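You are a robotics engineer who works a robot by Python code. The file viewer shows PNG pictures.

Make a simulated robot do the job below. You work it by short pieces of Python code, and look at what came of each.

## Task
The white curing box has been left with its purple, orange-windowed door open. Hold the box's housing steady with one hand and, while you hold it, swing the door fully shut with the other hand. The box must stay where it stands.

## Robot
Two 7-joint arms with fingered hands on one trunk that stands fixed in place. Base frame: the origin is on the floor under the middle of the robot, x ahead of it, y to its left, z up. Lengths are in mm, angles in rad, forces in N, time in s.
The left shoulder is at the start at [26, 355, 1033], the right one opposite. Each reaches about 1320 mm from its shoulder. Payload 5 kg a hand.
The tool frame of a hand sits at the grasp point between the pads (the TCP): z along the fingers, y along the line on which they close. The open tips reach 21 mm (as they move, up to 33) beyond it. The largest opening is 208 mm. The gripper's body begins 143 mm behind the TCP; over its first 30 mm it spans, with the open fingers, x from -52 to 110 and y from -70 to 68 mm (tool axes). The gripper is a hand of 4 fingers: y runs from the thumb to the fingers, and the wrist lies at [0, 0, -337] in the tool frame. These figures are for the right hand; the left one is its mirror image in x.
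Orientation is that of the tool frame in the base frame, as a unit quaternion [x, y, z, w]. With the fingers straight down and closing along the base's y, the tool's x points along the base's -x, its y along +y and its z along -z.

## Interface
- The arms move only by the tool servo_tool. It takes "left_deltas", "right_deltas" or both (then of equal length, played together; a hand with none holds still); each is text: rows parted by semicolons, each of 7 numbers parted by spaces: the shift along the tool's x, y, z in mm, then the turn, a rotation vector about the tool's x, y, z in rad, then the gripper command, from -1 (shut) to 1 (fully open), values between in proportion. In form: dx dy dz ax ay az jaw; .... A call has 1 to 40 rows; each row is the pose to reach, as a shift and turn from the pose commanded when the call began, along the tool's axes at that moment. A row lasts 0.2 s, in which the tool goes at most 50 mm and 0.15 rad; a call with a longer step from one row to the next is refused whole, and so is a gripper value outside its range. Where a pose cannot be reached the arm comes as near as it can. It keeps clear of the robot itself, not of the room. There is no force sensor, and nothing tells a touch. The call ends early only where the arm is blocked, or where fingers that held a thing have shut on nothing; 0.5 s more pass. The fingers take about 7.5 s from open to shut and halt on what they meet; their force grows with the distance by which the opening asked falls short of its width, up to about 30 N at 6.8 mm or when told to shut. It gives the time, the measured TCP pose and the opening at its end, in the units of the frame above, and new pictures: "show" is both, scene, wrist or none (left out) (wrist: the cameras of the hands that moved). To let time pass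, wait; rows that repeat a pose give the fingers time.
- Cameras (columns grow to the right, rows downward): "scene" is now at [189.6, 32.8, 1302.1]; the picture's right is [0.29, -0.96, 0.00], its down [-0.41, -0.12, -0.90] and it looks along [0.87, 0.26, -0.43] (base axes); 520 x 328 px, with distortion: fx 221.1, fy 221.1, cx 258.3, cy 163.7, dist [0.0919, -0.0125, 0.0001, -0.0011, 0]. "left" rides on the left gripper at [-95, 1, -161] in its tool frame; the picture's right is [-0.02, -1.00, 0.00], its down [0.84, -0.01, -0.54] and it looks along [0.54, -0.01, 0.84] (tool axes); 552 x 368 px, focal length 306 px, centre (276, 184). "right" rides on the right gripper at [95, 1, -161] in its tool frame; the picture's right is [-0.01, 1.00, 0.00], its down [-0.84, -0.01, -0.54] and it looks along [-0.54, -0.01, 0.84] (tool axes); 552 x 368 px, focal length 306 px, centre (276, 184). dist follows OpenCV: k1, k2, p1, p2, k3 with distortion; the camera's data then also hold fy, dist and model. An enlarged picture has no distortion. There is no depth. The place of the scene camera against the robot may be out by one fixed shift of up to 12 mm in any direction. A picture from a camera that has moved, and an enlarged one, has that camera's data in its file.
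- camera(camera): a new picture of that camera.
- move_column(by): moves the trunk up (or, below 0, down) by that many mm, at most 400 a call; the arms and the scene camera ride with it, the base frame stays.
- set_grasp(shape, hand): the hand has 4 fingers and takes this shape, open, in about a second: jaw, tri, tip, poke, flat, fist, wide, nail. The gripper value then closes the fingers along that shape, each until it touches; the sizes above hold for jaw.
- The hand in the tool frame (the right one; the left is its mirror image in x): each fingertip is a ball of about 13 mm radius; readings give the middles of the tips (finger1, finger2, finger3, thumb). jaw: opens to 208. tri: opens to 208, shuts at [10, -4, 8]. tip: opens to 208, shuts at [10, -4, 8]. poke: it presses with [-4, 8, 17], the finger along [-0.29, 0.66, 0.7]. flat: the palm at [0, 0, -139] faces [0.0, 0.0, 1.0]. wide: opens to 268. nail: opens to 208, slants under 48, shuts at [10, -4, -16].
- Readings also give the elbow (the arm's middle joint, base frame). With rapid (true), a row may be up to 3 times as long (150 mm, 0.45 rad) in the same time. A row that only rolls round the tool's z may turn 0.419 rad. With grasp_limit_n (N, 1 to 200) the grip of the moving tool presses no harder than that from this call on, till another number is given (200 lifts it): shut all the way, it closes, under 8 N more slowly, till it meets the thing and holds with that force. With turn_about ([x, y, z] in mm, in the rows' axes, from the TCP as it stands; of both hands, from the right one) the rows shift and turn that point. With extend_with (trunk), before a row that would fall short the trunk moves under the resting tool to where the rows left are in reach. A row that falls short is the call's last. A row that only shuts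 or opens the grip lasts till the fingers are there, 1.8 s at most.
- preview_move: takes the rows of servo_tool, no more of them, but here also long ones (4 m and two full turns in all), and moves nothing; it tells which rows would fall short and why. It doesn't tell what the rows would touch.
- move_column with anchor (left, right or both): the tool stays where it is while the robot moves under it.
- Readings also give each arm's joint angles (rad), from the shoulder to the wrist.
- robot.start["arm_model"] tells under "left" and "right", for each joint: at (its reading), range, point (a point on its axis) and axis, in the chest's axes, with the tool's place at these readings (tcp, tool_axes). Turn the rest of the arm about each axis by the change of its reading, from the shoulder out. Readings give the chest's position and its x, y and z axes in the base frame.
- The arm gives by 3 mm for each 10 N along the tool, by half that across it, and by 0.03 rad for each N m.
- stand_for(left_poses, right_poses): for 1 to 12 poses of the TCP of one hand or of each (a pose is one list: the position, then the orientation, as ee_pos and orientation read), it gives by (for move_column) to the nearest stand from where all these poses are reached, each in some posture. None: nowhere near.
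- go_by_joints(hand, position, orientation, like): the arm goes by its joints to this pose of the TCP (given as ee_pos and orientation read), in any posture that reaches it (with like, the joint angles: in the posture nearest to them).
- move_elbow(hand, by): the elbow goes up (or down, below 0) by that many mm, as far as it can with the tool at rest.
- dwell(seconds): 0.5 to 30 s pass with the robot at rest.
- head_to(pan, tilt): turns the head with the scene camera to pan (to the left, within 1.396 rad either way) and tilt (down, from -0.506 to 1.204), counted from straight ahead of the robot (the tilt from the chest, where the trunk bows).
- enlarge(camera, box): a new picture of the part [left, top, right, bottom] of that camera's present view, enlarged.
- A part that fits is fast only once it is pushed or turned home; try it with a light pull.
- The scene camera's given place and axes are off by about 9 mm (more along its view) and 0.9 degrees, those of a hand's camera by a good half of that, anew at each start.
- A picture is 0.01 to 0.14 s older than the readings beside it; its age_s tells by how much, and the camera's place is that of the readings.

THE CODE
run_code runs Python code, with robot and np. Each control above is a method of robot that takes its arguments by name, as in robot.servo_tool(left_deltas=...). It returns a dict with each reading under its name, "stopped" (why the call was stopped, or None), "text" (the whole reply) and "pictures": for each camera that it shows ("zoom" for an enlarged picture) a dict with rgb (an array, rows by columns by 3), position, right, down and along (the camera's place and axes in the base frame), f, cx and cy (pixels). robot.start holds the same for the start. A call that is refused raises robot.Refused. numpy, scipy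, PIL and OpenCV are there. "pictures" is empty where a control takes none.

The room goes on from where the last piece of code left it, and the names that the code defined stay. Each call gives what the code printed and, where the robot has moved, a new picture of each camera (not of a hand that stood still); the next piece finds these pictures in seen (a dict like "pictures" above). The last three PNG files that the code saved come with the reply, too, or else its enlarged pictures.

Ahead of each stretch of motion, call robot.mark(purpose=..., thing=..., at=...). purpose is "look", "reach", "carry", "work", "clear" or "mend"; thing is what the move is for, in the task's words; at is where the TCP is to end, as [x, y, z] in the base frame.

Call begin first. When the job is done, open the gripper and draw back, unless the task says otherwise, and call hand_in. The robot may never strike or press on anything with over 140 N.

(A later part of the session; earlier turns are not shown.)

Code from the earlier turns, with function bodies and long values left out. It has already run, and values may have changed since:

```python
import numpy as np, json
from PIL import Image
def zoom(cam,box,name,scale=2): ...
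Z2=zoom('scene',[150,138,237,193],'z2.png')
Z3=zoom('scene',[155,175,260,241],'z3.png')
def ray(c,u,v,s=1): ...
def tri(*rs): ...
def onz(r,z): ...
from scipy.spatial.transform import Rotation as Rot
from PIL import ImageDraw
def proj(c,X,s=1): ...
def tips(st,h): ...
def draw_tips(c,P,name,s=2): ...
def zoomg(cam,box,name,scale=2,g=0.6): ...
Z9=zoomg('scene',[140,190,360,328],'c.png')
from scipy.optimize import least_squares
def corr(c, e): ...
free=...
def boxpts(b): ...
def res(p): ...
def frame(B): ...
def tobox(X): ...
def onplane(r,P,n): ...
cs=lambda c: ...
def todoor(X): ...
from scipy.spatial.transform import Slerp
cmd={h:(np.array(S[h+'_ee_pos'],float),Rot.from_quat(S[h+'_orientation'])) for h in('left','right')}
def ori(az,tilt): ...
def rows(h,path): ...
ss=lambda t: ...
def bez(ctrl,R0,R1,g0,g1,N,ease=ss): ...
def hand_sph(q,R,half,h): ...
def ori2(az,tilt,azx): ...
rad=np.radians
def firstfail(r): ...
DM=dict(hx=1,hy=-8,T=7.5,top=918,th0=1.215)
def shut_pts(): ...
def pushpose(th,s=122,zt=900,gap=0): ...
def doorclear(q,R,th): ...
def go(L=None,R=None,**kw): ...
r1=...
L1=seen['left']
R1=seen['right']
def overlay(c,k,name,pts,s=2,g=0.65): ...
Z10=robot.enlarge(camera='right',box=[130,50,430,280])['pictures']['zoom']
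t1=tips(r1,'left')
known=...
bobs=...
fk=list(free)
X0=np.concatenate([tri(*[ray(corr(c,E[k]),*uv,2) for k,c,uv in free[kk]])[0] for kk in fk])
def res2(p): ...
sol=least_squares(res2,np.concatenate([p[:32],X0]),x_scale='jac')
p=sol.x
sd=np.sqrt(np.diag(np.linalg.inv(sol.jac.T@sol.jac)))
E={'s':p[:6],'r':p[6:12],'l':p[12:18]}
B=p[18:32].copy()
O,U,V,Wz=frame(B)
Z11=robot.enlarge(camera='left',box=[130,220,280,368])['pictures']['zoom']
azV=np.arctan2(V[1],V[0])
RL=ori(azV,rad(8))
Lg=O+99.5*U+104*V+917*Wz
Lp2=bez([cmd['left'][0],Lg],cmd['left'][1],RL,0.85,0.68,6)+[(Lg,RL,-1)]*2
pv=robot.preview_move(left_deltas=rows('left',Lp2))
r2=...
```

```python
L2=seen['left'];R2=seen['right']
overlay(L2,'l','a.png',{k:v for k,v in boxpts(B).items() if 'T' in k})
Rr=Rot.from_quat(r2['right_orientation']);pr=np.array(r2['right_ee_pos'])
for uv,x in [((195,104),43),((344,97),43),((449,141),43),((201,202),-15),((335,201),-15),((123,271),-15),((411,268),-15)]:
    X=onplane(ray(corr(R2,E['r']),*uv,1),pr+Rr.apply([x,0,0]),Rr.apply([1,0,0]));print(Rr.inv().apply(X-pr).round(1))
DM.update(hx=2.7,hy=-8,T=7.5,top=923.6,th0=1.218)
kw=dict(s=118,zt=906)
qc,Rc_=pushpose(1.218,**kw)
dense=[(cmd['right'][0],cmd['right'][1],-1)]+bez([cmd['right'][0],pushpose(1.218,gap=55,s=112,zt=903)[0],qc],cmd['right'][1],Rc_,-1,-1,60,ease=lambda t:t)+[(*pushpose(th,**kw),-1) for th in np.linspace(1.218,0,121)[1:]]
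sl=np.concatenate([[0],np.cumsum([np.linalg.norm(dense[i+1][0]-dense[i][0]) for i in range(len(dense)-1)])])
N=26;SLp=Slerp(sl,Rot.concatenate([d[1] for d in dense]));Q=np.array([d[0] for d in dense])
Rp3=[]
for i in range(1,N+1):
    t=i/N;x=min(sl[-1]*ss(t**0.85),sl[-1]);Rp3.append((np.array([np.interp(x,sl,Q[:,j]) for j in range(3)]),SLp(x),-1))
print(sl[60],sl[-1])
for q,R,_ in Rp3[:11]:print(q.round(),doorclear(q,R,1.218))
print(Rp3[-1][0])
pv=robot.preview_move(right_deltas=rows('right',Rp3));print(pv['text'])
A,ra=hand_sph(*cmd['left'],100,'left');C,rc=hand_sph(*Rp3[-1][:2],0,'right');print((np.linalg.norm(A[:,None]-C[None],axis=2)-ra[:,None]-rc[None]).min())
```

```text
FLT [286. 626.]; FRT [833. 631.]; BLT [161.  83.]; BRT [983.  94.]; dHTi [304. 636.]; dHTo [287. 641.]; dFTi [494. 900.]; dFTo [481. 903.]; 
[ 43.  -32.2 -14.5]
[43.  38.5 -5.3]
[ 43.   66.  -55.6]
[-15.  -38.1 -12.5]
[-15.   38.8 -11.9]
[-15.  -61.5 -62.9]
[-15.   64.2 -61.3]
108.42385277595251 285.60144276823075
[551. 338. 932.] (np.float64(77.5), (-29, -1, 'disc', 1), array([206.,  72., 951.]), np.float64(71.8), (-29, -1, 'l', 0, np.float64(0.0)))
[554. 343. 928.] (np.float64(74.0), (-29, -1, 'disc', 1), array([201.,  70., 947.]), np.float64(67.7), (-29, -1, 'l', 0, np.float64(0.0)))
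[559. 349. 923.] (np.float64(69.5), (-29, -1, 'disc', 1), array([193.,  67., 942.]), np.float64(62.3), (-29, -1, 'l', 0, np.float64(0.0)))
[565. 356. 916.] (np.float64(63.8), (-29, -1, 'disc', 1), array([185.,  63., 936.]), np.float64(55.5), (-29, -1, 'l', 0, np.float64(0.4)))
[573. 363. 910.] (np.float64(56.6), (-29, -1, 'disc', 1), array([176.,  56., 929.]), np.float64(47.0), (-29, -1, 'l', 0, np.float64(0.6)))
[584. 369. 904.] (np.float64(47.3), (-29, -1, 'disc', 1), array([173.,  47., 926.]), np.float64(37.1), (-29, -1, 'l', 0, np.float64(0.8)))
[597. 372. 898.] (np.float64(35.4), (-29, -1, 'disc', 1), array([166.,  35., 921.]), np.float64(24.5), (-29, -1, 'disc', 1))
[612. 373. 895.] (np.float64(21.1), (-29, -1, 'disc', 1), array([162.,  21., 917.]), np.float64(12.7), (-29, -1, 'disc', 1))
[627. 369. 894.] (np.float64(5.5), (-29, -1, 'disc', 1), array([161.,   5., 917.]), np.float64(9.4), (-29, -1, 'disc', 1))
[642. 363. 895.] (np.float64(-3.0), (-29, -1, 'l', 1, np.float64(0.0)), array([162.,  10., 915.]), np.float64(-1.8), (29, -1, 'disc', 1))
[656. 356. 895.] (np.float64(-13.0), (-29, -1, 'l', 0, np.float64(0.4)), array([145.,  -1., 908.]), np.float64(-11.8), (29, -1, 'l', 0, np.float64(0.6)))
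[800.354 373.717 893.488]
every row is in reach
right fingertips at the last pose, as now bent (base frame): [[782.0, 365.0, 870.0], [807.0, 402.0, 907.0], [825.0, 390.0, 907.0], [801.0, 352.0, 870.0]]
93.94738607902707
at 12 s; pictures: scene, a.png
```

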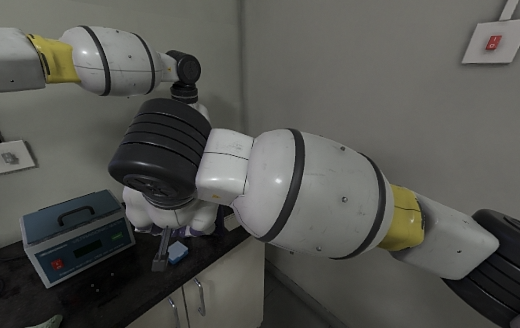

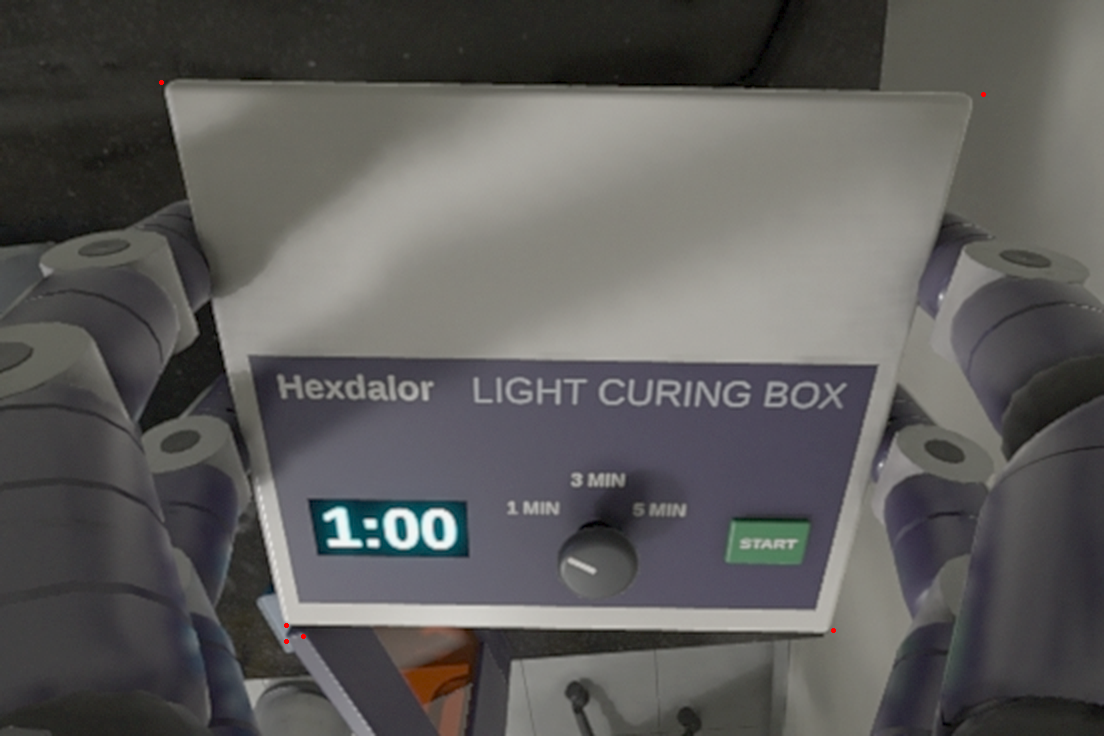

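```python
robot.mark(purpose='work',thing="the curing box's purple door",at=[float(x) for x in Rp3[-1][0].round()])
r3=go(R=Rp3)
print([tobox(x) for x in tips(r3,'right')])
L3=robot.camera(camera='left')['pictures']['left']
overlay(L3,'l','a.png',{k:v for k,v in boxpts(B).items() if k in('FLT','FRT','BLT','BRT')})
Z12=zoomg('left',[125,250,435,368],'b.png')
```

```text
t: 17.2
left_ee_pos: [873.9, 518.3, 917.3]
left_orientation: [-0.464, 0.883, 0.034, 0.064]
left_opening: 194.8
left_shape: wide
left_fingertips: [[-28.8, 109.5, 8.8], [29.1, 109.9, 8.5], [29.4, -110.2, 8.0], [-28.2, -111.0, 9.0]]
left_joint angles: [-0.962, 2.525, 0.927, 1.171, -1.176, 1.491, -0.209]
left_elbow: [398.0, 625.8, 1254.1]
right_ee_pos: [801.1, 373.6, 895.1]
right_orientation: [-0.434, 0.832, 0.159, 0.305]
right_opening: 0.9
right_shape: jaw
right_fingertips: [[28.6, 9.4, 7.9], [-28.8, 11.9, 7.6], [-28.8, -11.4, 8.2], [29.3, -12.9, 8.2]]
right_joint angles: [1.538, -0.18, -1.223, 1.159, -2.0, 1.21, 1.913]
right_elbow: [522.6, -230.1, 1018.8]
right joints allow a turn about the tool's z of: [1.222, -4.887]
trunk travel left (down, up): [-412.0, 209.0]
chest position: [5.6, -0.5, 1034.2]
chest axes: [[0.9998, 0.0, -0.0222], [0.0, 1.0, 0.0002], [0.0222, -0.0002, 0.9998]]
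head pan, tilt: [0.29, 0.442]
left err [-0.228  1.191  0.3  ] [-0.001 -0.005 -0.004]
right err [ 0.746 -0.117  1.612] [ 0.002 -0.005  0.002]
[array([111.9, -72.2, 870.6]), array([109.5, -28.6, 907.9]), array([132.8, -28.3, 907.5]), array([134.2, -72.6, 869.9])]
FLT [286. 626.]; FRT [833. 631.]; BLT [161.  83.]; BRT [983.  94.];
at 17 s; pictures: scene, right, a.png, b.png
```

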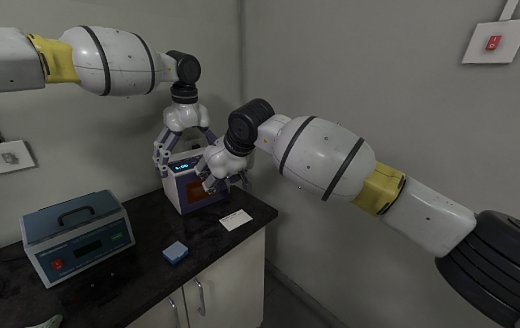

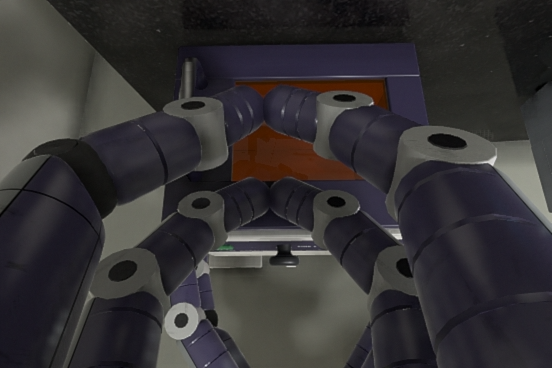

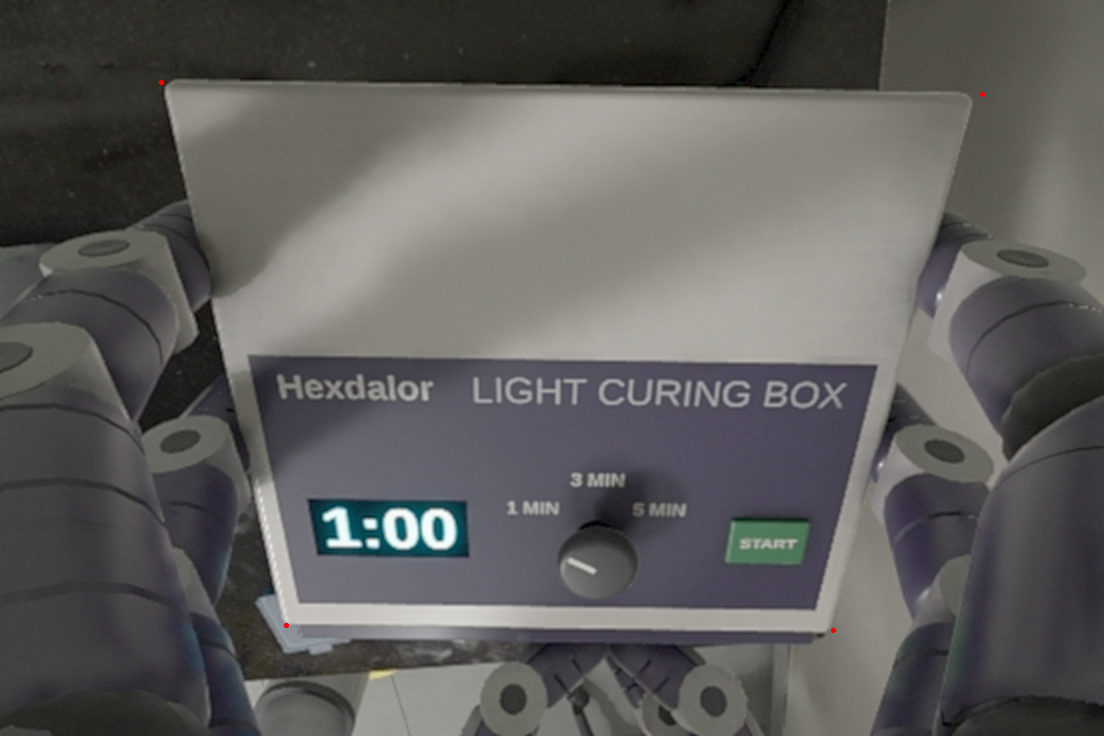

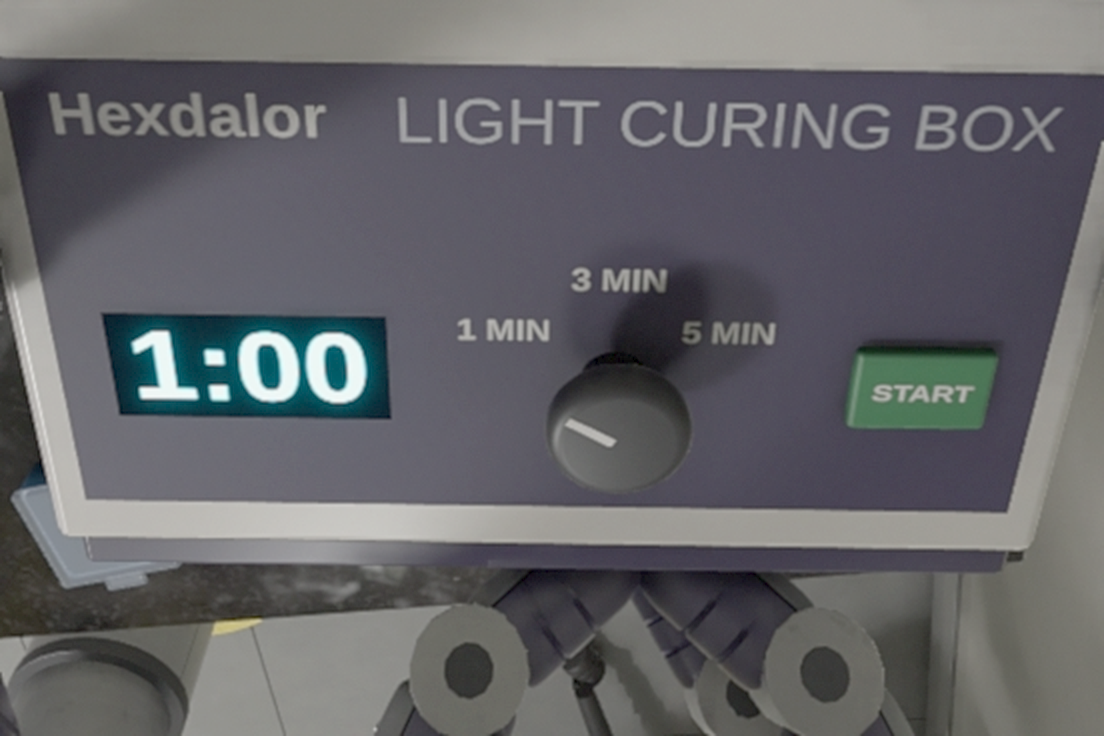

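```python
Z13=zoomg('left',[120,280,212,342],'a.png')
Z14=zoomg('left',[340,280,432,342],'b.png')
Z15=zoomg('scene',[150,160,245,220],'c.png')
cl=corr(Z12,E['l'])
for uv in[(90,537),(1000,549)]:print('edge',tobox(onz(ray(cl,*uv,2),928.7)))
for uv in[(90,559),(1000,572)]:print('door',tobox(onz(ray(cl,*uv,2),923.6)))
```

```text
edge [  5.4   0.7 928.7]
edge [191.3  -0.4 928.7]
door [  1.6 -11.2 923.6]
door [195.6 -12.7 923.6]
at 17 s; pictures: a.png, b.png, c.png
```

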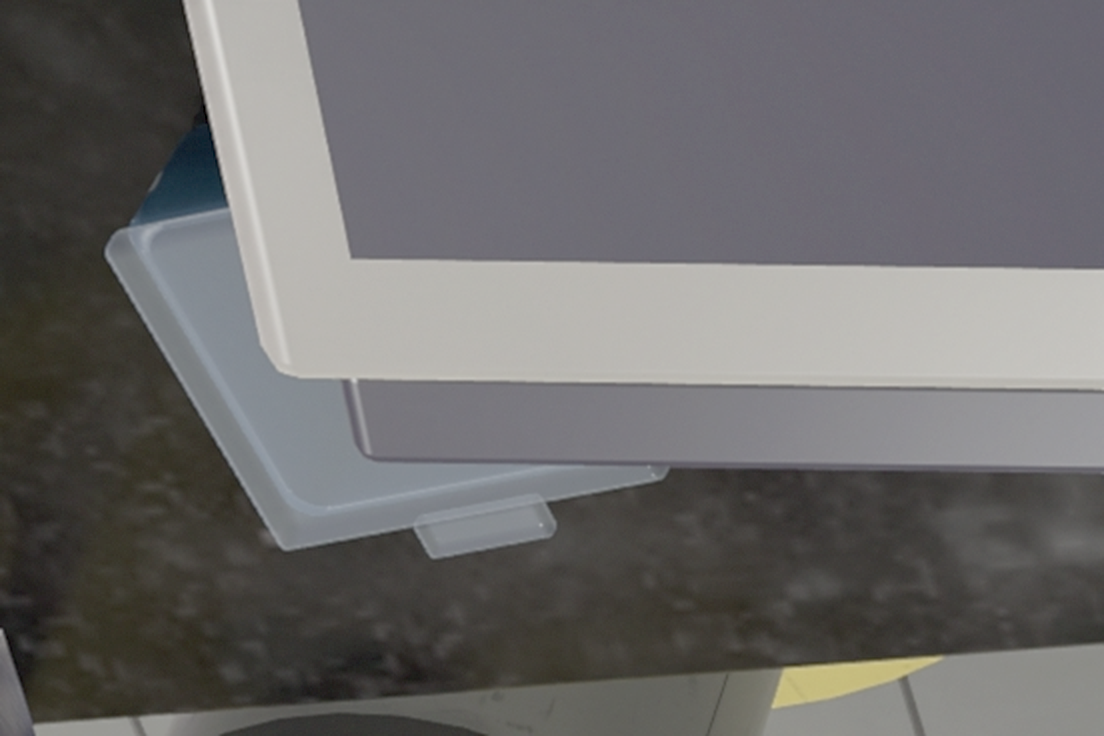

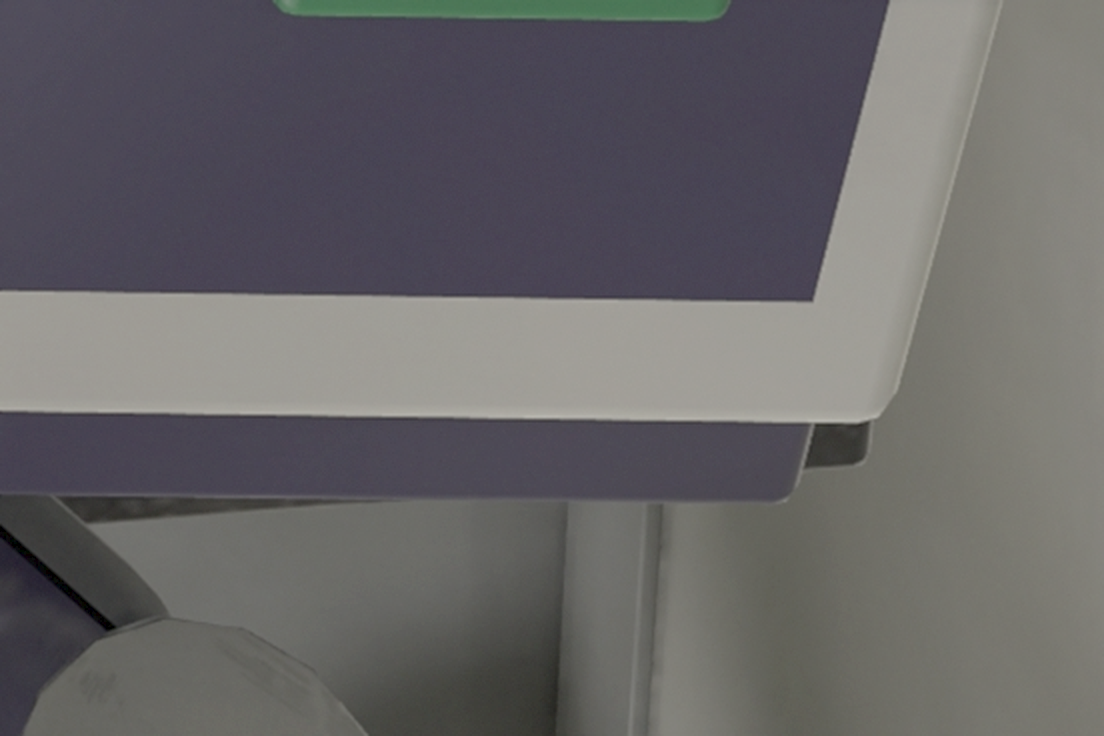

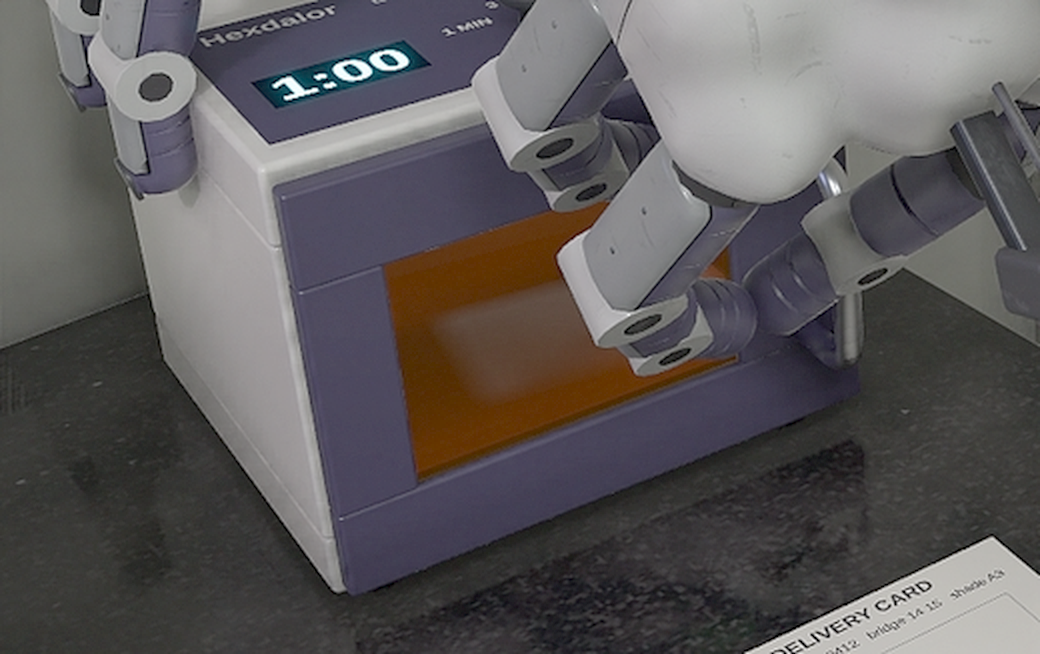

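```python
q0,R0=cmd['right'];q1=q0-150*V+55*U+70*Wz
Rp4=bez([q0,q0-80*V+30*Wz,q1],R0,R0,-1,-1,9)
pv=robot.preview_move(right_deltas=rows('right',Rp4));print(pv['text'][:200],q1,[doorclear(q,R,0)[3] for q,R,_ in Rp4])
if pv['text'].startswith('every'):
    robot.mark(purpose='clear',thing="the curing box's purple door",at=[float(x) for x in q1.round()])
    r4=go(R=Rp4)
    Z13=zoomg('left',[120,280,212,342],'a.png')
    Z14=zoomg('left',[340,280,432,342],'b.png')
    Z15=zoomg('scene',[140,140,260,220],'c.png')
```

```text
every row is in reach
right fingertips at the last pose, as now bent (base frame): [[743.0, 210.0, 940.0], [767.0, 248.0, 977.0], [785.0, 235.0, 977.0], [761.0, 197.0, 940.0]] [759.965 219.141 963.488] [np.float64(20.4), np.float64(30.3), np.float64(40.1), np.float64(56.8), np.float64(78.8), np.float64(102.0), np.float64(123.0), np.float64(138.2), np.float64(143.7)]
t: 19.4
left_ee_pos: [873.8, 518.3, 917.3]
left_orientation: [-0.464, 0.883, 0.034, 0.064]
left_opening: 194.8
left_shape: wide
left_fingertips: [[-28.8, 109.5, 8.8], [29.1, 109.9, 8.5], [29.4, -110.2, 8.0], [-28.2, -111.0, 9.0]]
left_joint angles: [-0.962, 2.525, 0.927, 1.171, -1.176, 1.491, -0.209]
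left_elbow: [398.0, 625.8, 1254.1]
right_ee_pos: [760.4, 218.4, 964.1]
right_orientation: [-0.435, 0.832, 0.16, 0.306]
right_opening: 0.9
right_shape: jaw
right_fingertips: [[28.6, 9.4, 7.9], [-28.8, 11.9, 7.6], [-28.8, -11.4, 8.2], [29.3, -12.9, 8.2]]
right_joint angles: [1.552, 0.115, -1.138, 1.559, -1.92, 1.358, 1.998]
right_elbow: [536.3, -380.5, 1027.6]
right joints allow a turn about the tool's z of: [1.396, -5.061]
trunk travel left (down, up): [-412.0, 209.0]
chest position: [5.6, -0.5, 1034.2]
chest axes: [[0.9998, 0.0, -0.0222], [0.0, 1.0, 0.0001], [0.0222, -0.0001, 0.9998]]
head pan, tilt: [0.29, 0.442]
left err [-0.328  1.191  0.3  ] [-0.001 -0.005 -0.004]
right err [ 0.435 -0.741  0.612] [ 0.    -0.007  0.   ]
at 19 s; pictures: scene, right, a.png, b.png, c.png
```

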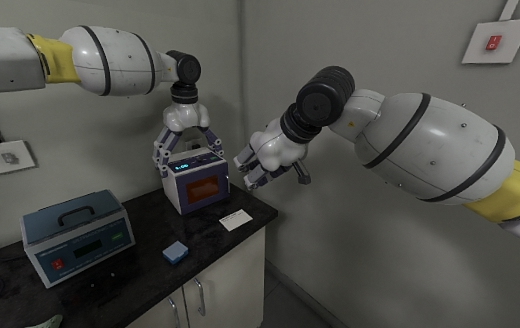

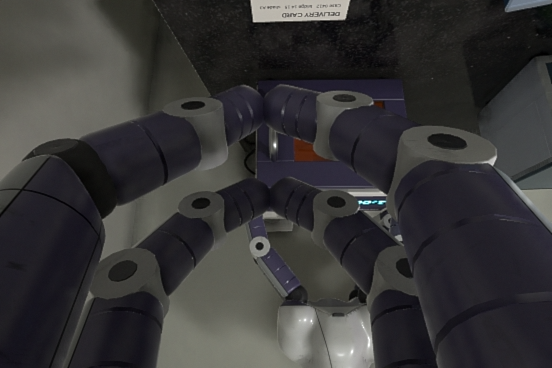

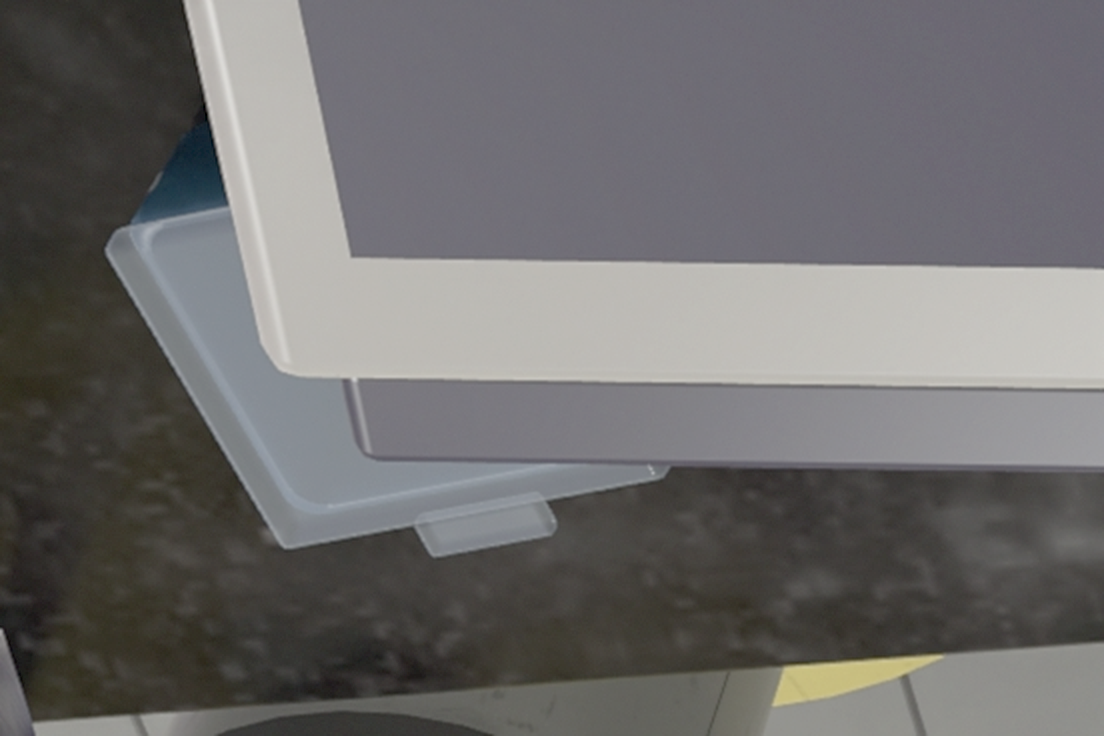

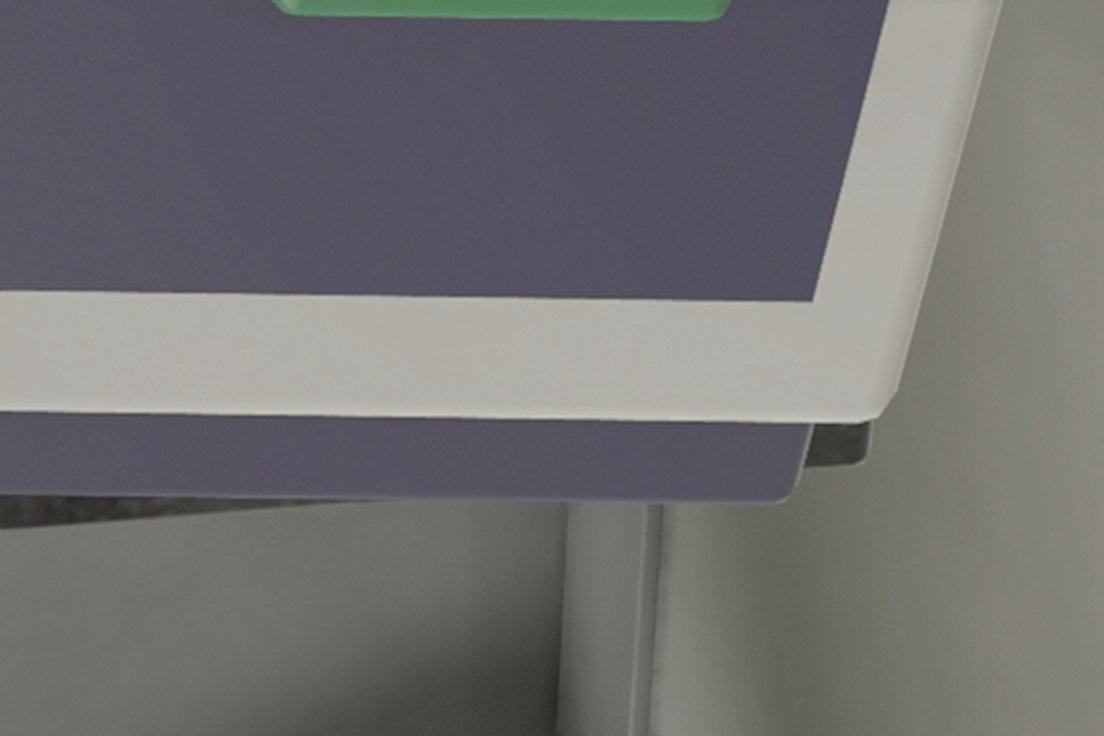

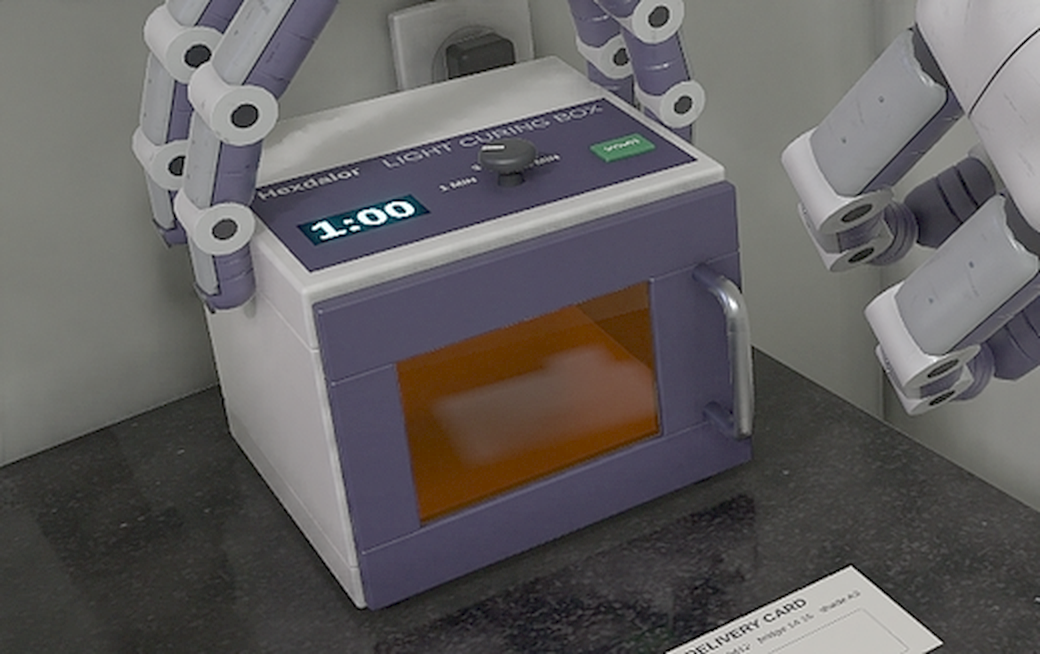

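```python
ql,Rl=cmd['left'];qr,Rr_=cmd['right'];up=-Rl.apply([0,0,1])
le=np.array([770,515,1070.]);re_=np.array([700,90,990.])
Lp5=[(ql,Rl,0.8)]+bez([ql,ql+110*up,ql+150*up+[-20,5,0],le],Rl,Rl,0.8,1,12)
Rp5=[(qr,Rr_,-0.7)]+bez([qr,re_],Rr_,Rr_,1,1,12)
for q,R,g in Lp5[:8]:print([tobox(q+R.apply([x,y,-3])) for x,y in[(29,-133),(29,133)]])
pv=robot.preview_move(left_deltas=rows('left',Lp5),right_deltas=rows('right',Rp5));print(pv['text'][:300])
```

```text
[array([232.5,  74.9, 915.9]), array([-33.5,  74.9, 915.9])]
[array([232.5,  74. , 922.3]), array([-33.5,  74. , 922.3])]
[array([232.2,  71.5, 939. ]), array([-33.8,  71.5, 939. ])]
[array([231. ,  67.8, 962. ]), array([-35. ,  67.8, 962. ])]
[array([228.2,  63.1, 987.3]), array([-37.8,  63.1, 987.3])]
[array([ 222.9,   57.4, 1011.3]), array([ -43.1,   57.4, 1011.3])]
[array([ 214.7,   50.9, 1031.6]), array([ -51.3,   50.9, 1031.6])]
[array([ 203.6,   43.6, 1047.2]), array([ -62.4,   43.6, 1047.2])]
every row is in reach
left fingertips at the last pose, as now bent (base frame): [[698.0, 602.0, 1065.0], [664.0, 556.0, 1058.0], [844.0, 431.0, 1058.0], [878.0, 478.0, 1065.0]]
right fingertips at the last pose, as now bent (base frame): [[683.0, 81.0, 966.0], [707.0, 118.0, 1003.0], [725.0, 106.0
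at 19 s; pictures: scene
```

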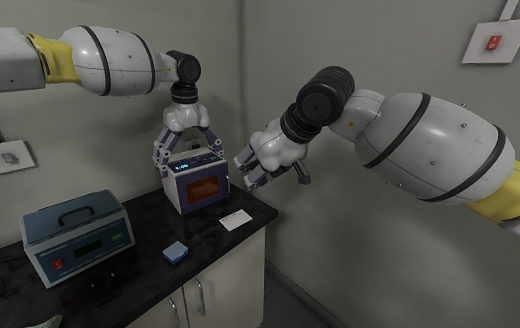

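```python
robot.mark(purpose='clear',thing="the curing box's housing",at=[float(x) for x in le])
r5=go(Lp5,Rp5)
import time;time.sleep(3.5)
Za=zoom('scene',[150,138,237,193],'a.png');Zb=zoom('scene',[155,175,260,241],'b.png')
import cv2
g=lambda z:cv2.cvtColor(z['rgb'],cv2.COLOR_RGB2GRAY)[80:205,90:440].astype(np.float32)
print('shift px',cv2.phaseCorrelate(g(Z2),g(Za)))
```

```text
t: 23.5
left_ee_pos: [770.0, 517.1, 1069.0]
left_orientation: [-0.463, 0.883, 0.032, 0.063]
left_opening: 268.1
left_shape: wide
left_fingertips: [[-28.6, 147.6, -11.4], [28.4, 148.3, -11.1], [29.1, -148.6, -11.7], [-29.0, -146.4, -14.8]]
left_joint angles: [-0.717, 2.436, 0.956, 1.335, -1.127, 1.684, -0.147]
left_elbow: [317.4, 660.4, 1321.8]
right_ee_pos: [701.4, 90.1, 990.2]
right_orientation: [-0.435, 0.832, 0.159, 0.304]
right_opening: 207.7
right_shape: jaw
right_fingertips: [[29.3, 117.8, 8.5], [-29.0, 116.6, 8.3], [-29.4, -116.9, 9.2], [29.2, -117.6, 8.2]]
right_joint angles: [1.534, 0.347, -1.052, 1.854, -1.827, 1.447, 2.054]
right_elbow: [515.2, -501.2, 1024.2]
left joints allow a turn about the tool's z of: [2.793, -3.142]
right joints allow a turn about the tool's z of: [1.222, -5.061]
trunk travel left (down, up): [-412.0, 209.0]
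chest position: [5.8, -0.3, 1033.7]
chest axes: [[0.9997, 0.0, -0.0226], [0.0, 1.0, -0.0001], [0.0226, 0.0001, 0.9997]]
head pan, tilt: [0.29, 0.442]
left err [ 0.   2.1 -1. ] [ 0.002 -0.002 -0.002]
right err [1.4 0.1 0.2] [ 0.    -0.003  0.   ]
{'position': array([ 189.9,   32.9, 1301.5]), 'right': array([ 0.286, -0.958,  0.   ]), 'down': array([-0.41 , -0.122, -0.904]), 'along': array([ 0.866,  0.259, -0.428]), 'f': 1318.1, 'cx': 638.9, 'cy': 152.9, 'age_s': 0.132} (327, 520, 3)
{'position': array([ 189.9,   32.9, 1301.5]), 'right': array([ 0.286, -0.958,  0.   ]), 'down': array([-0.41 , -0.122, -0.904]), 'along': array([ 0.866,  0.259, -0.428]), 'f': 1107.2, 'cx': 509.1, 'cy': -55.5, 'age_s': 0.132} (327, 520, 3)
shift px ((-0.17659810829317735, 0.2528971187436113), 0.893585257297092)
at 24 s; pictures: scene, right, left, a.png, b.png
```

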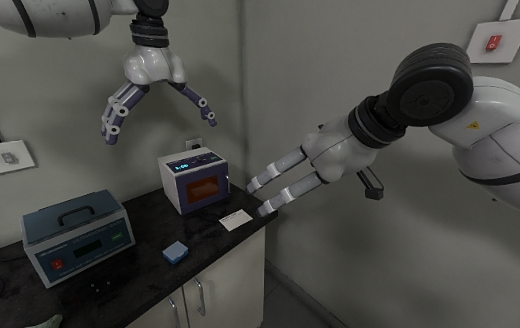

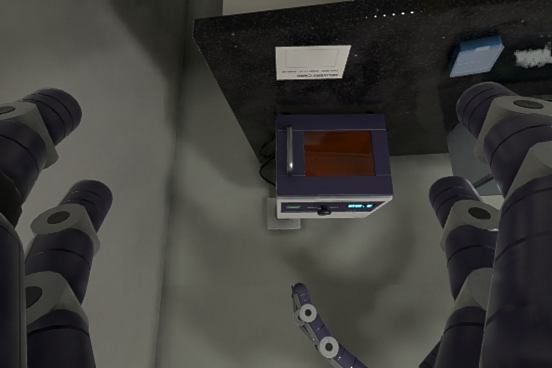

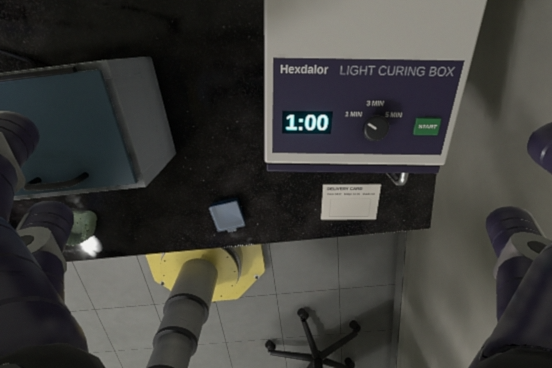

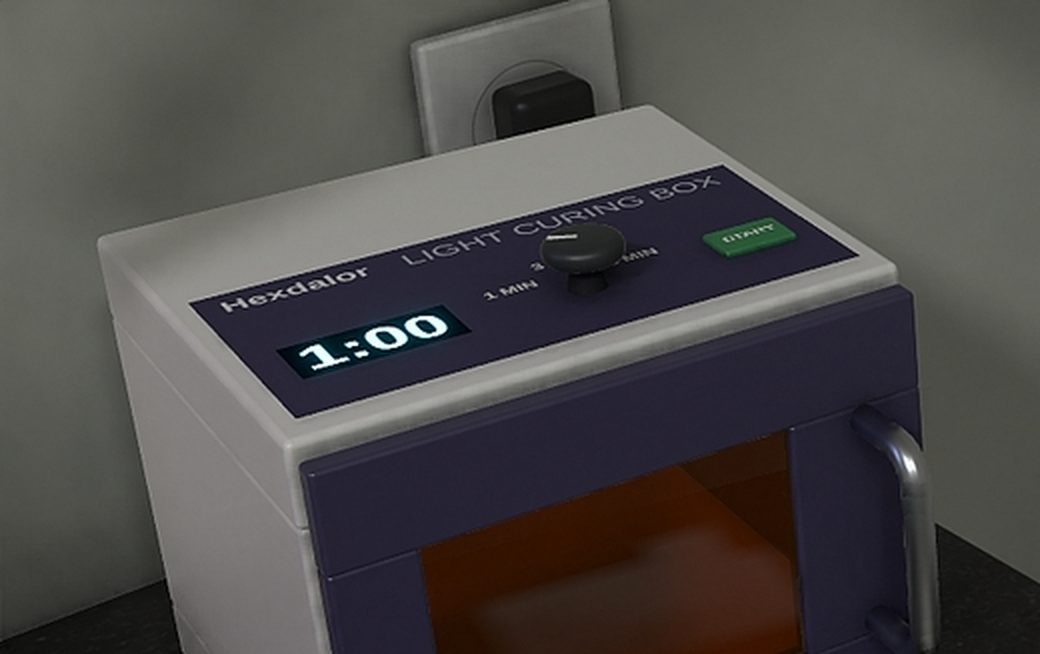

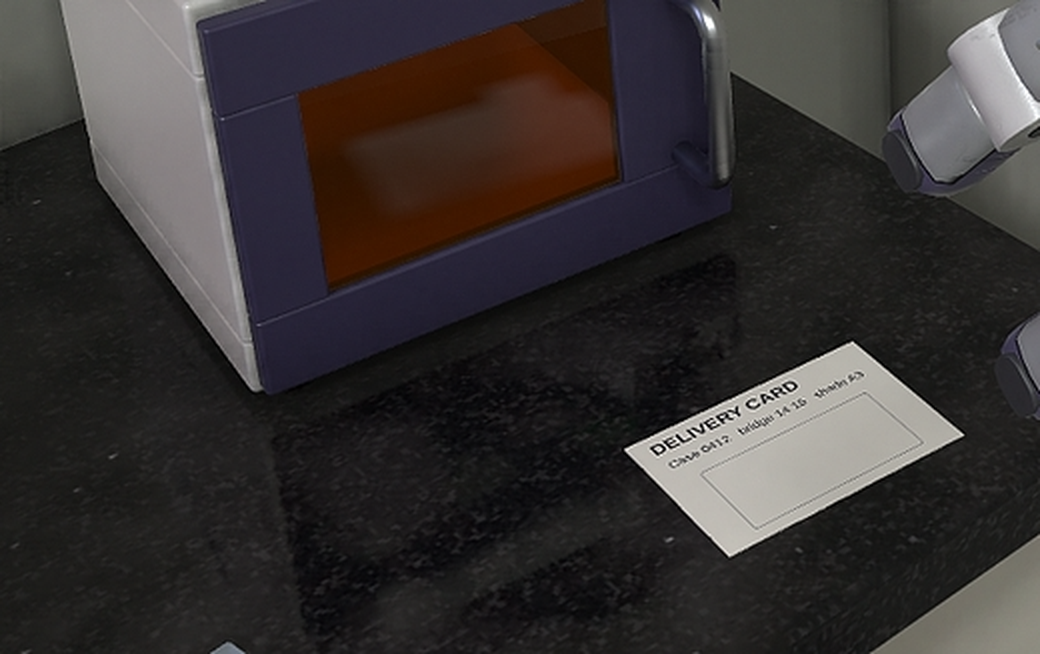

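Request:
hand_in()

```text
Handed in.
```

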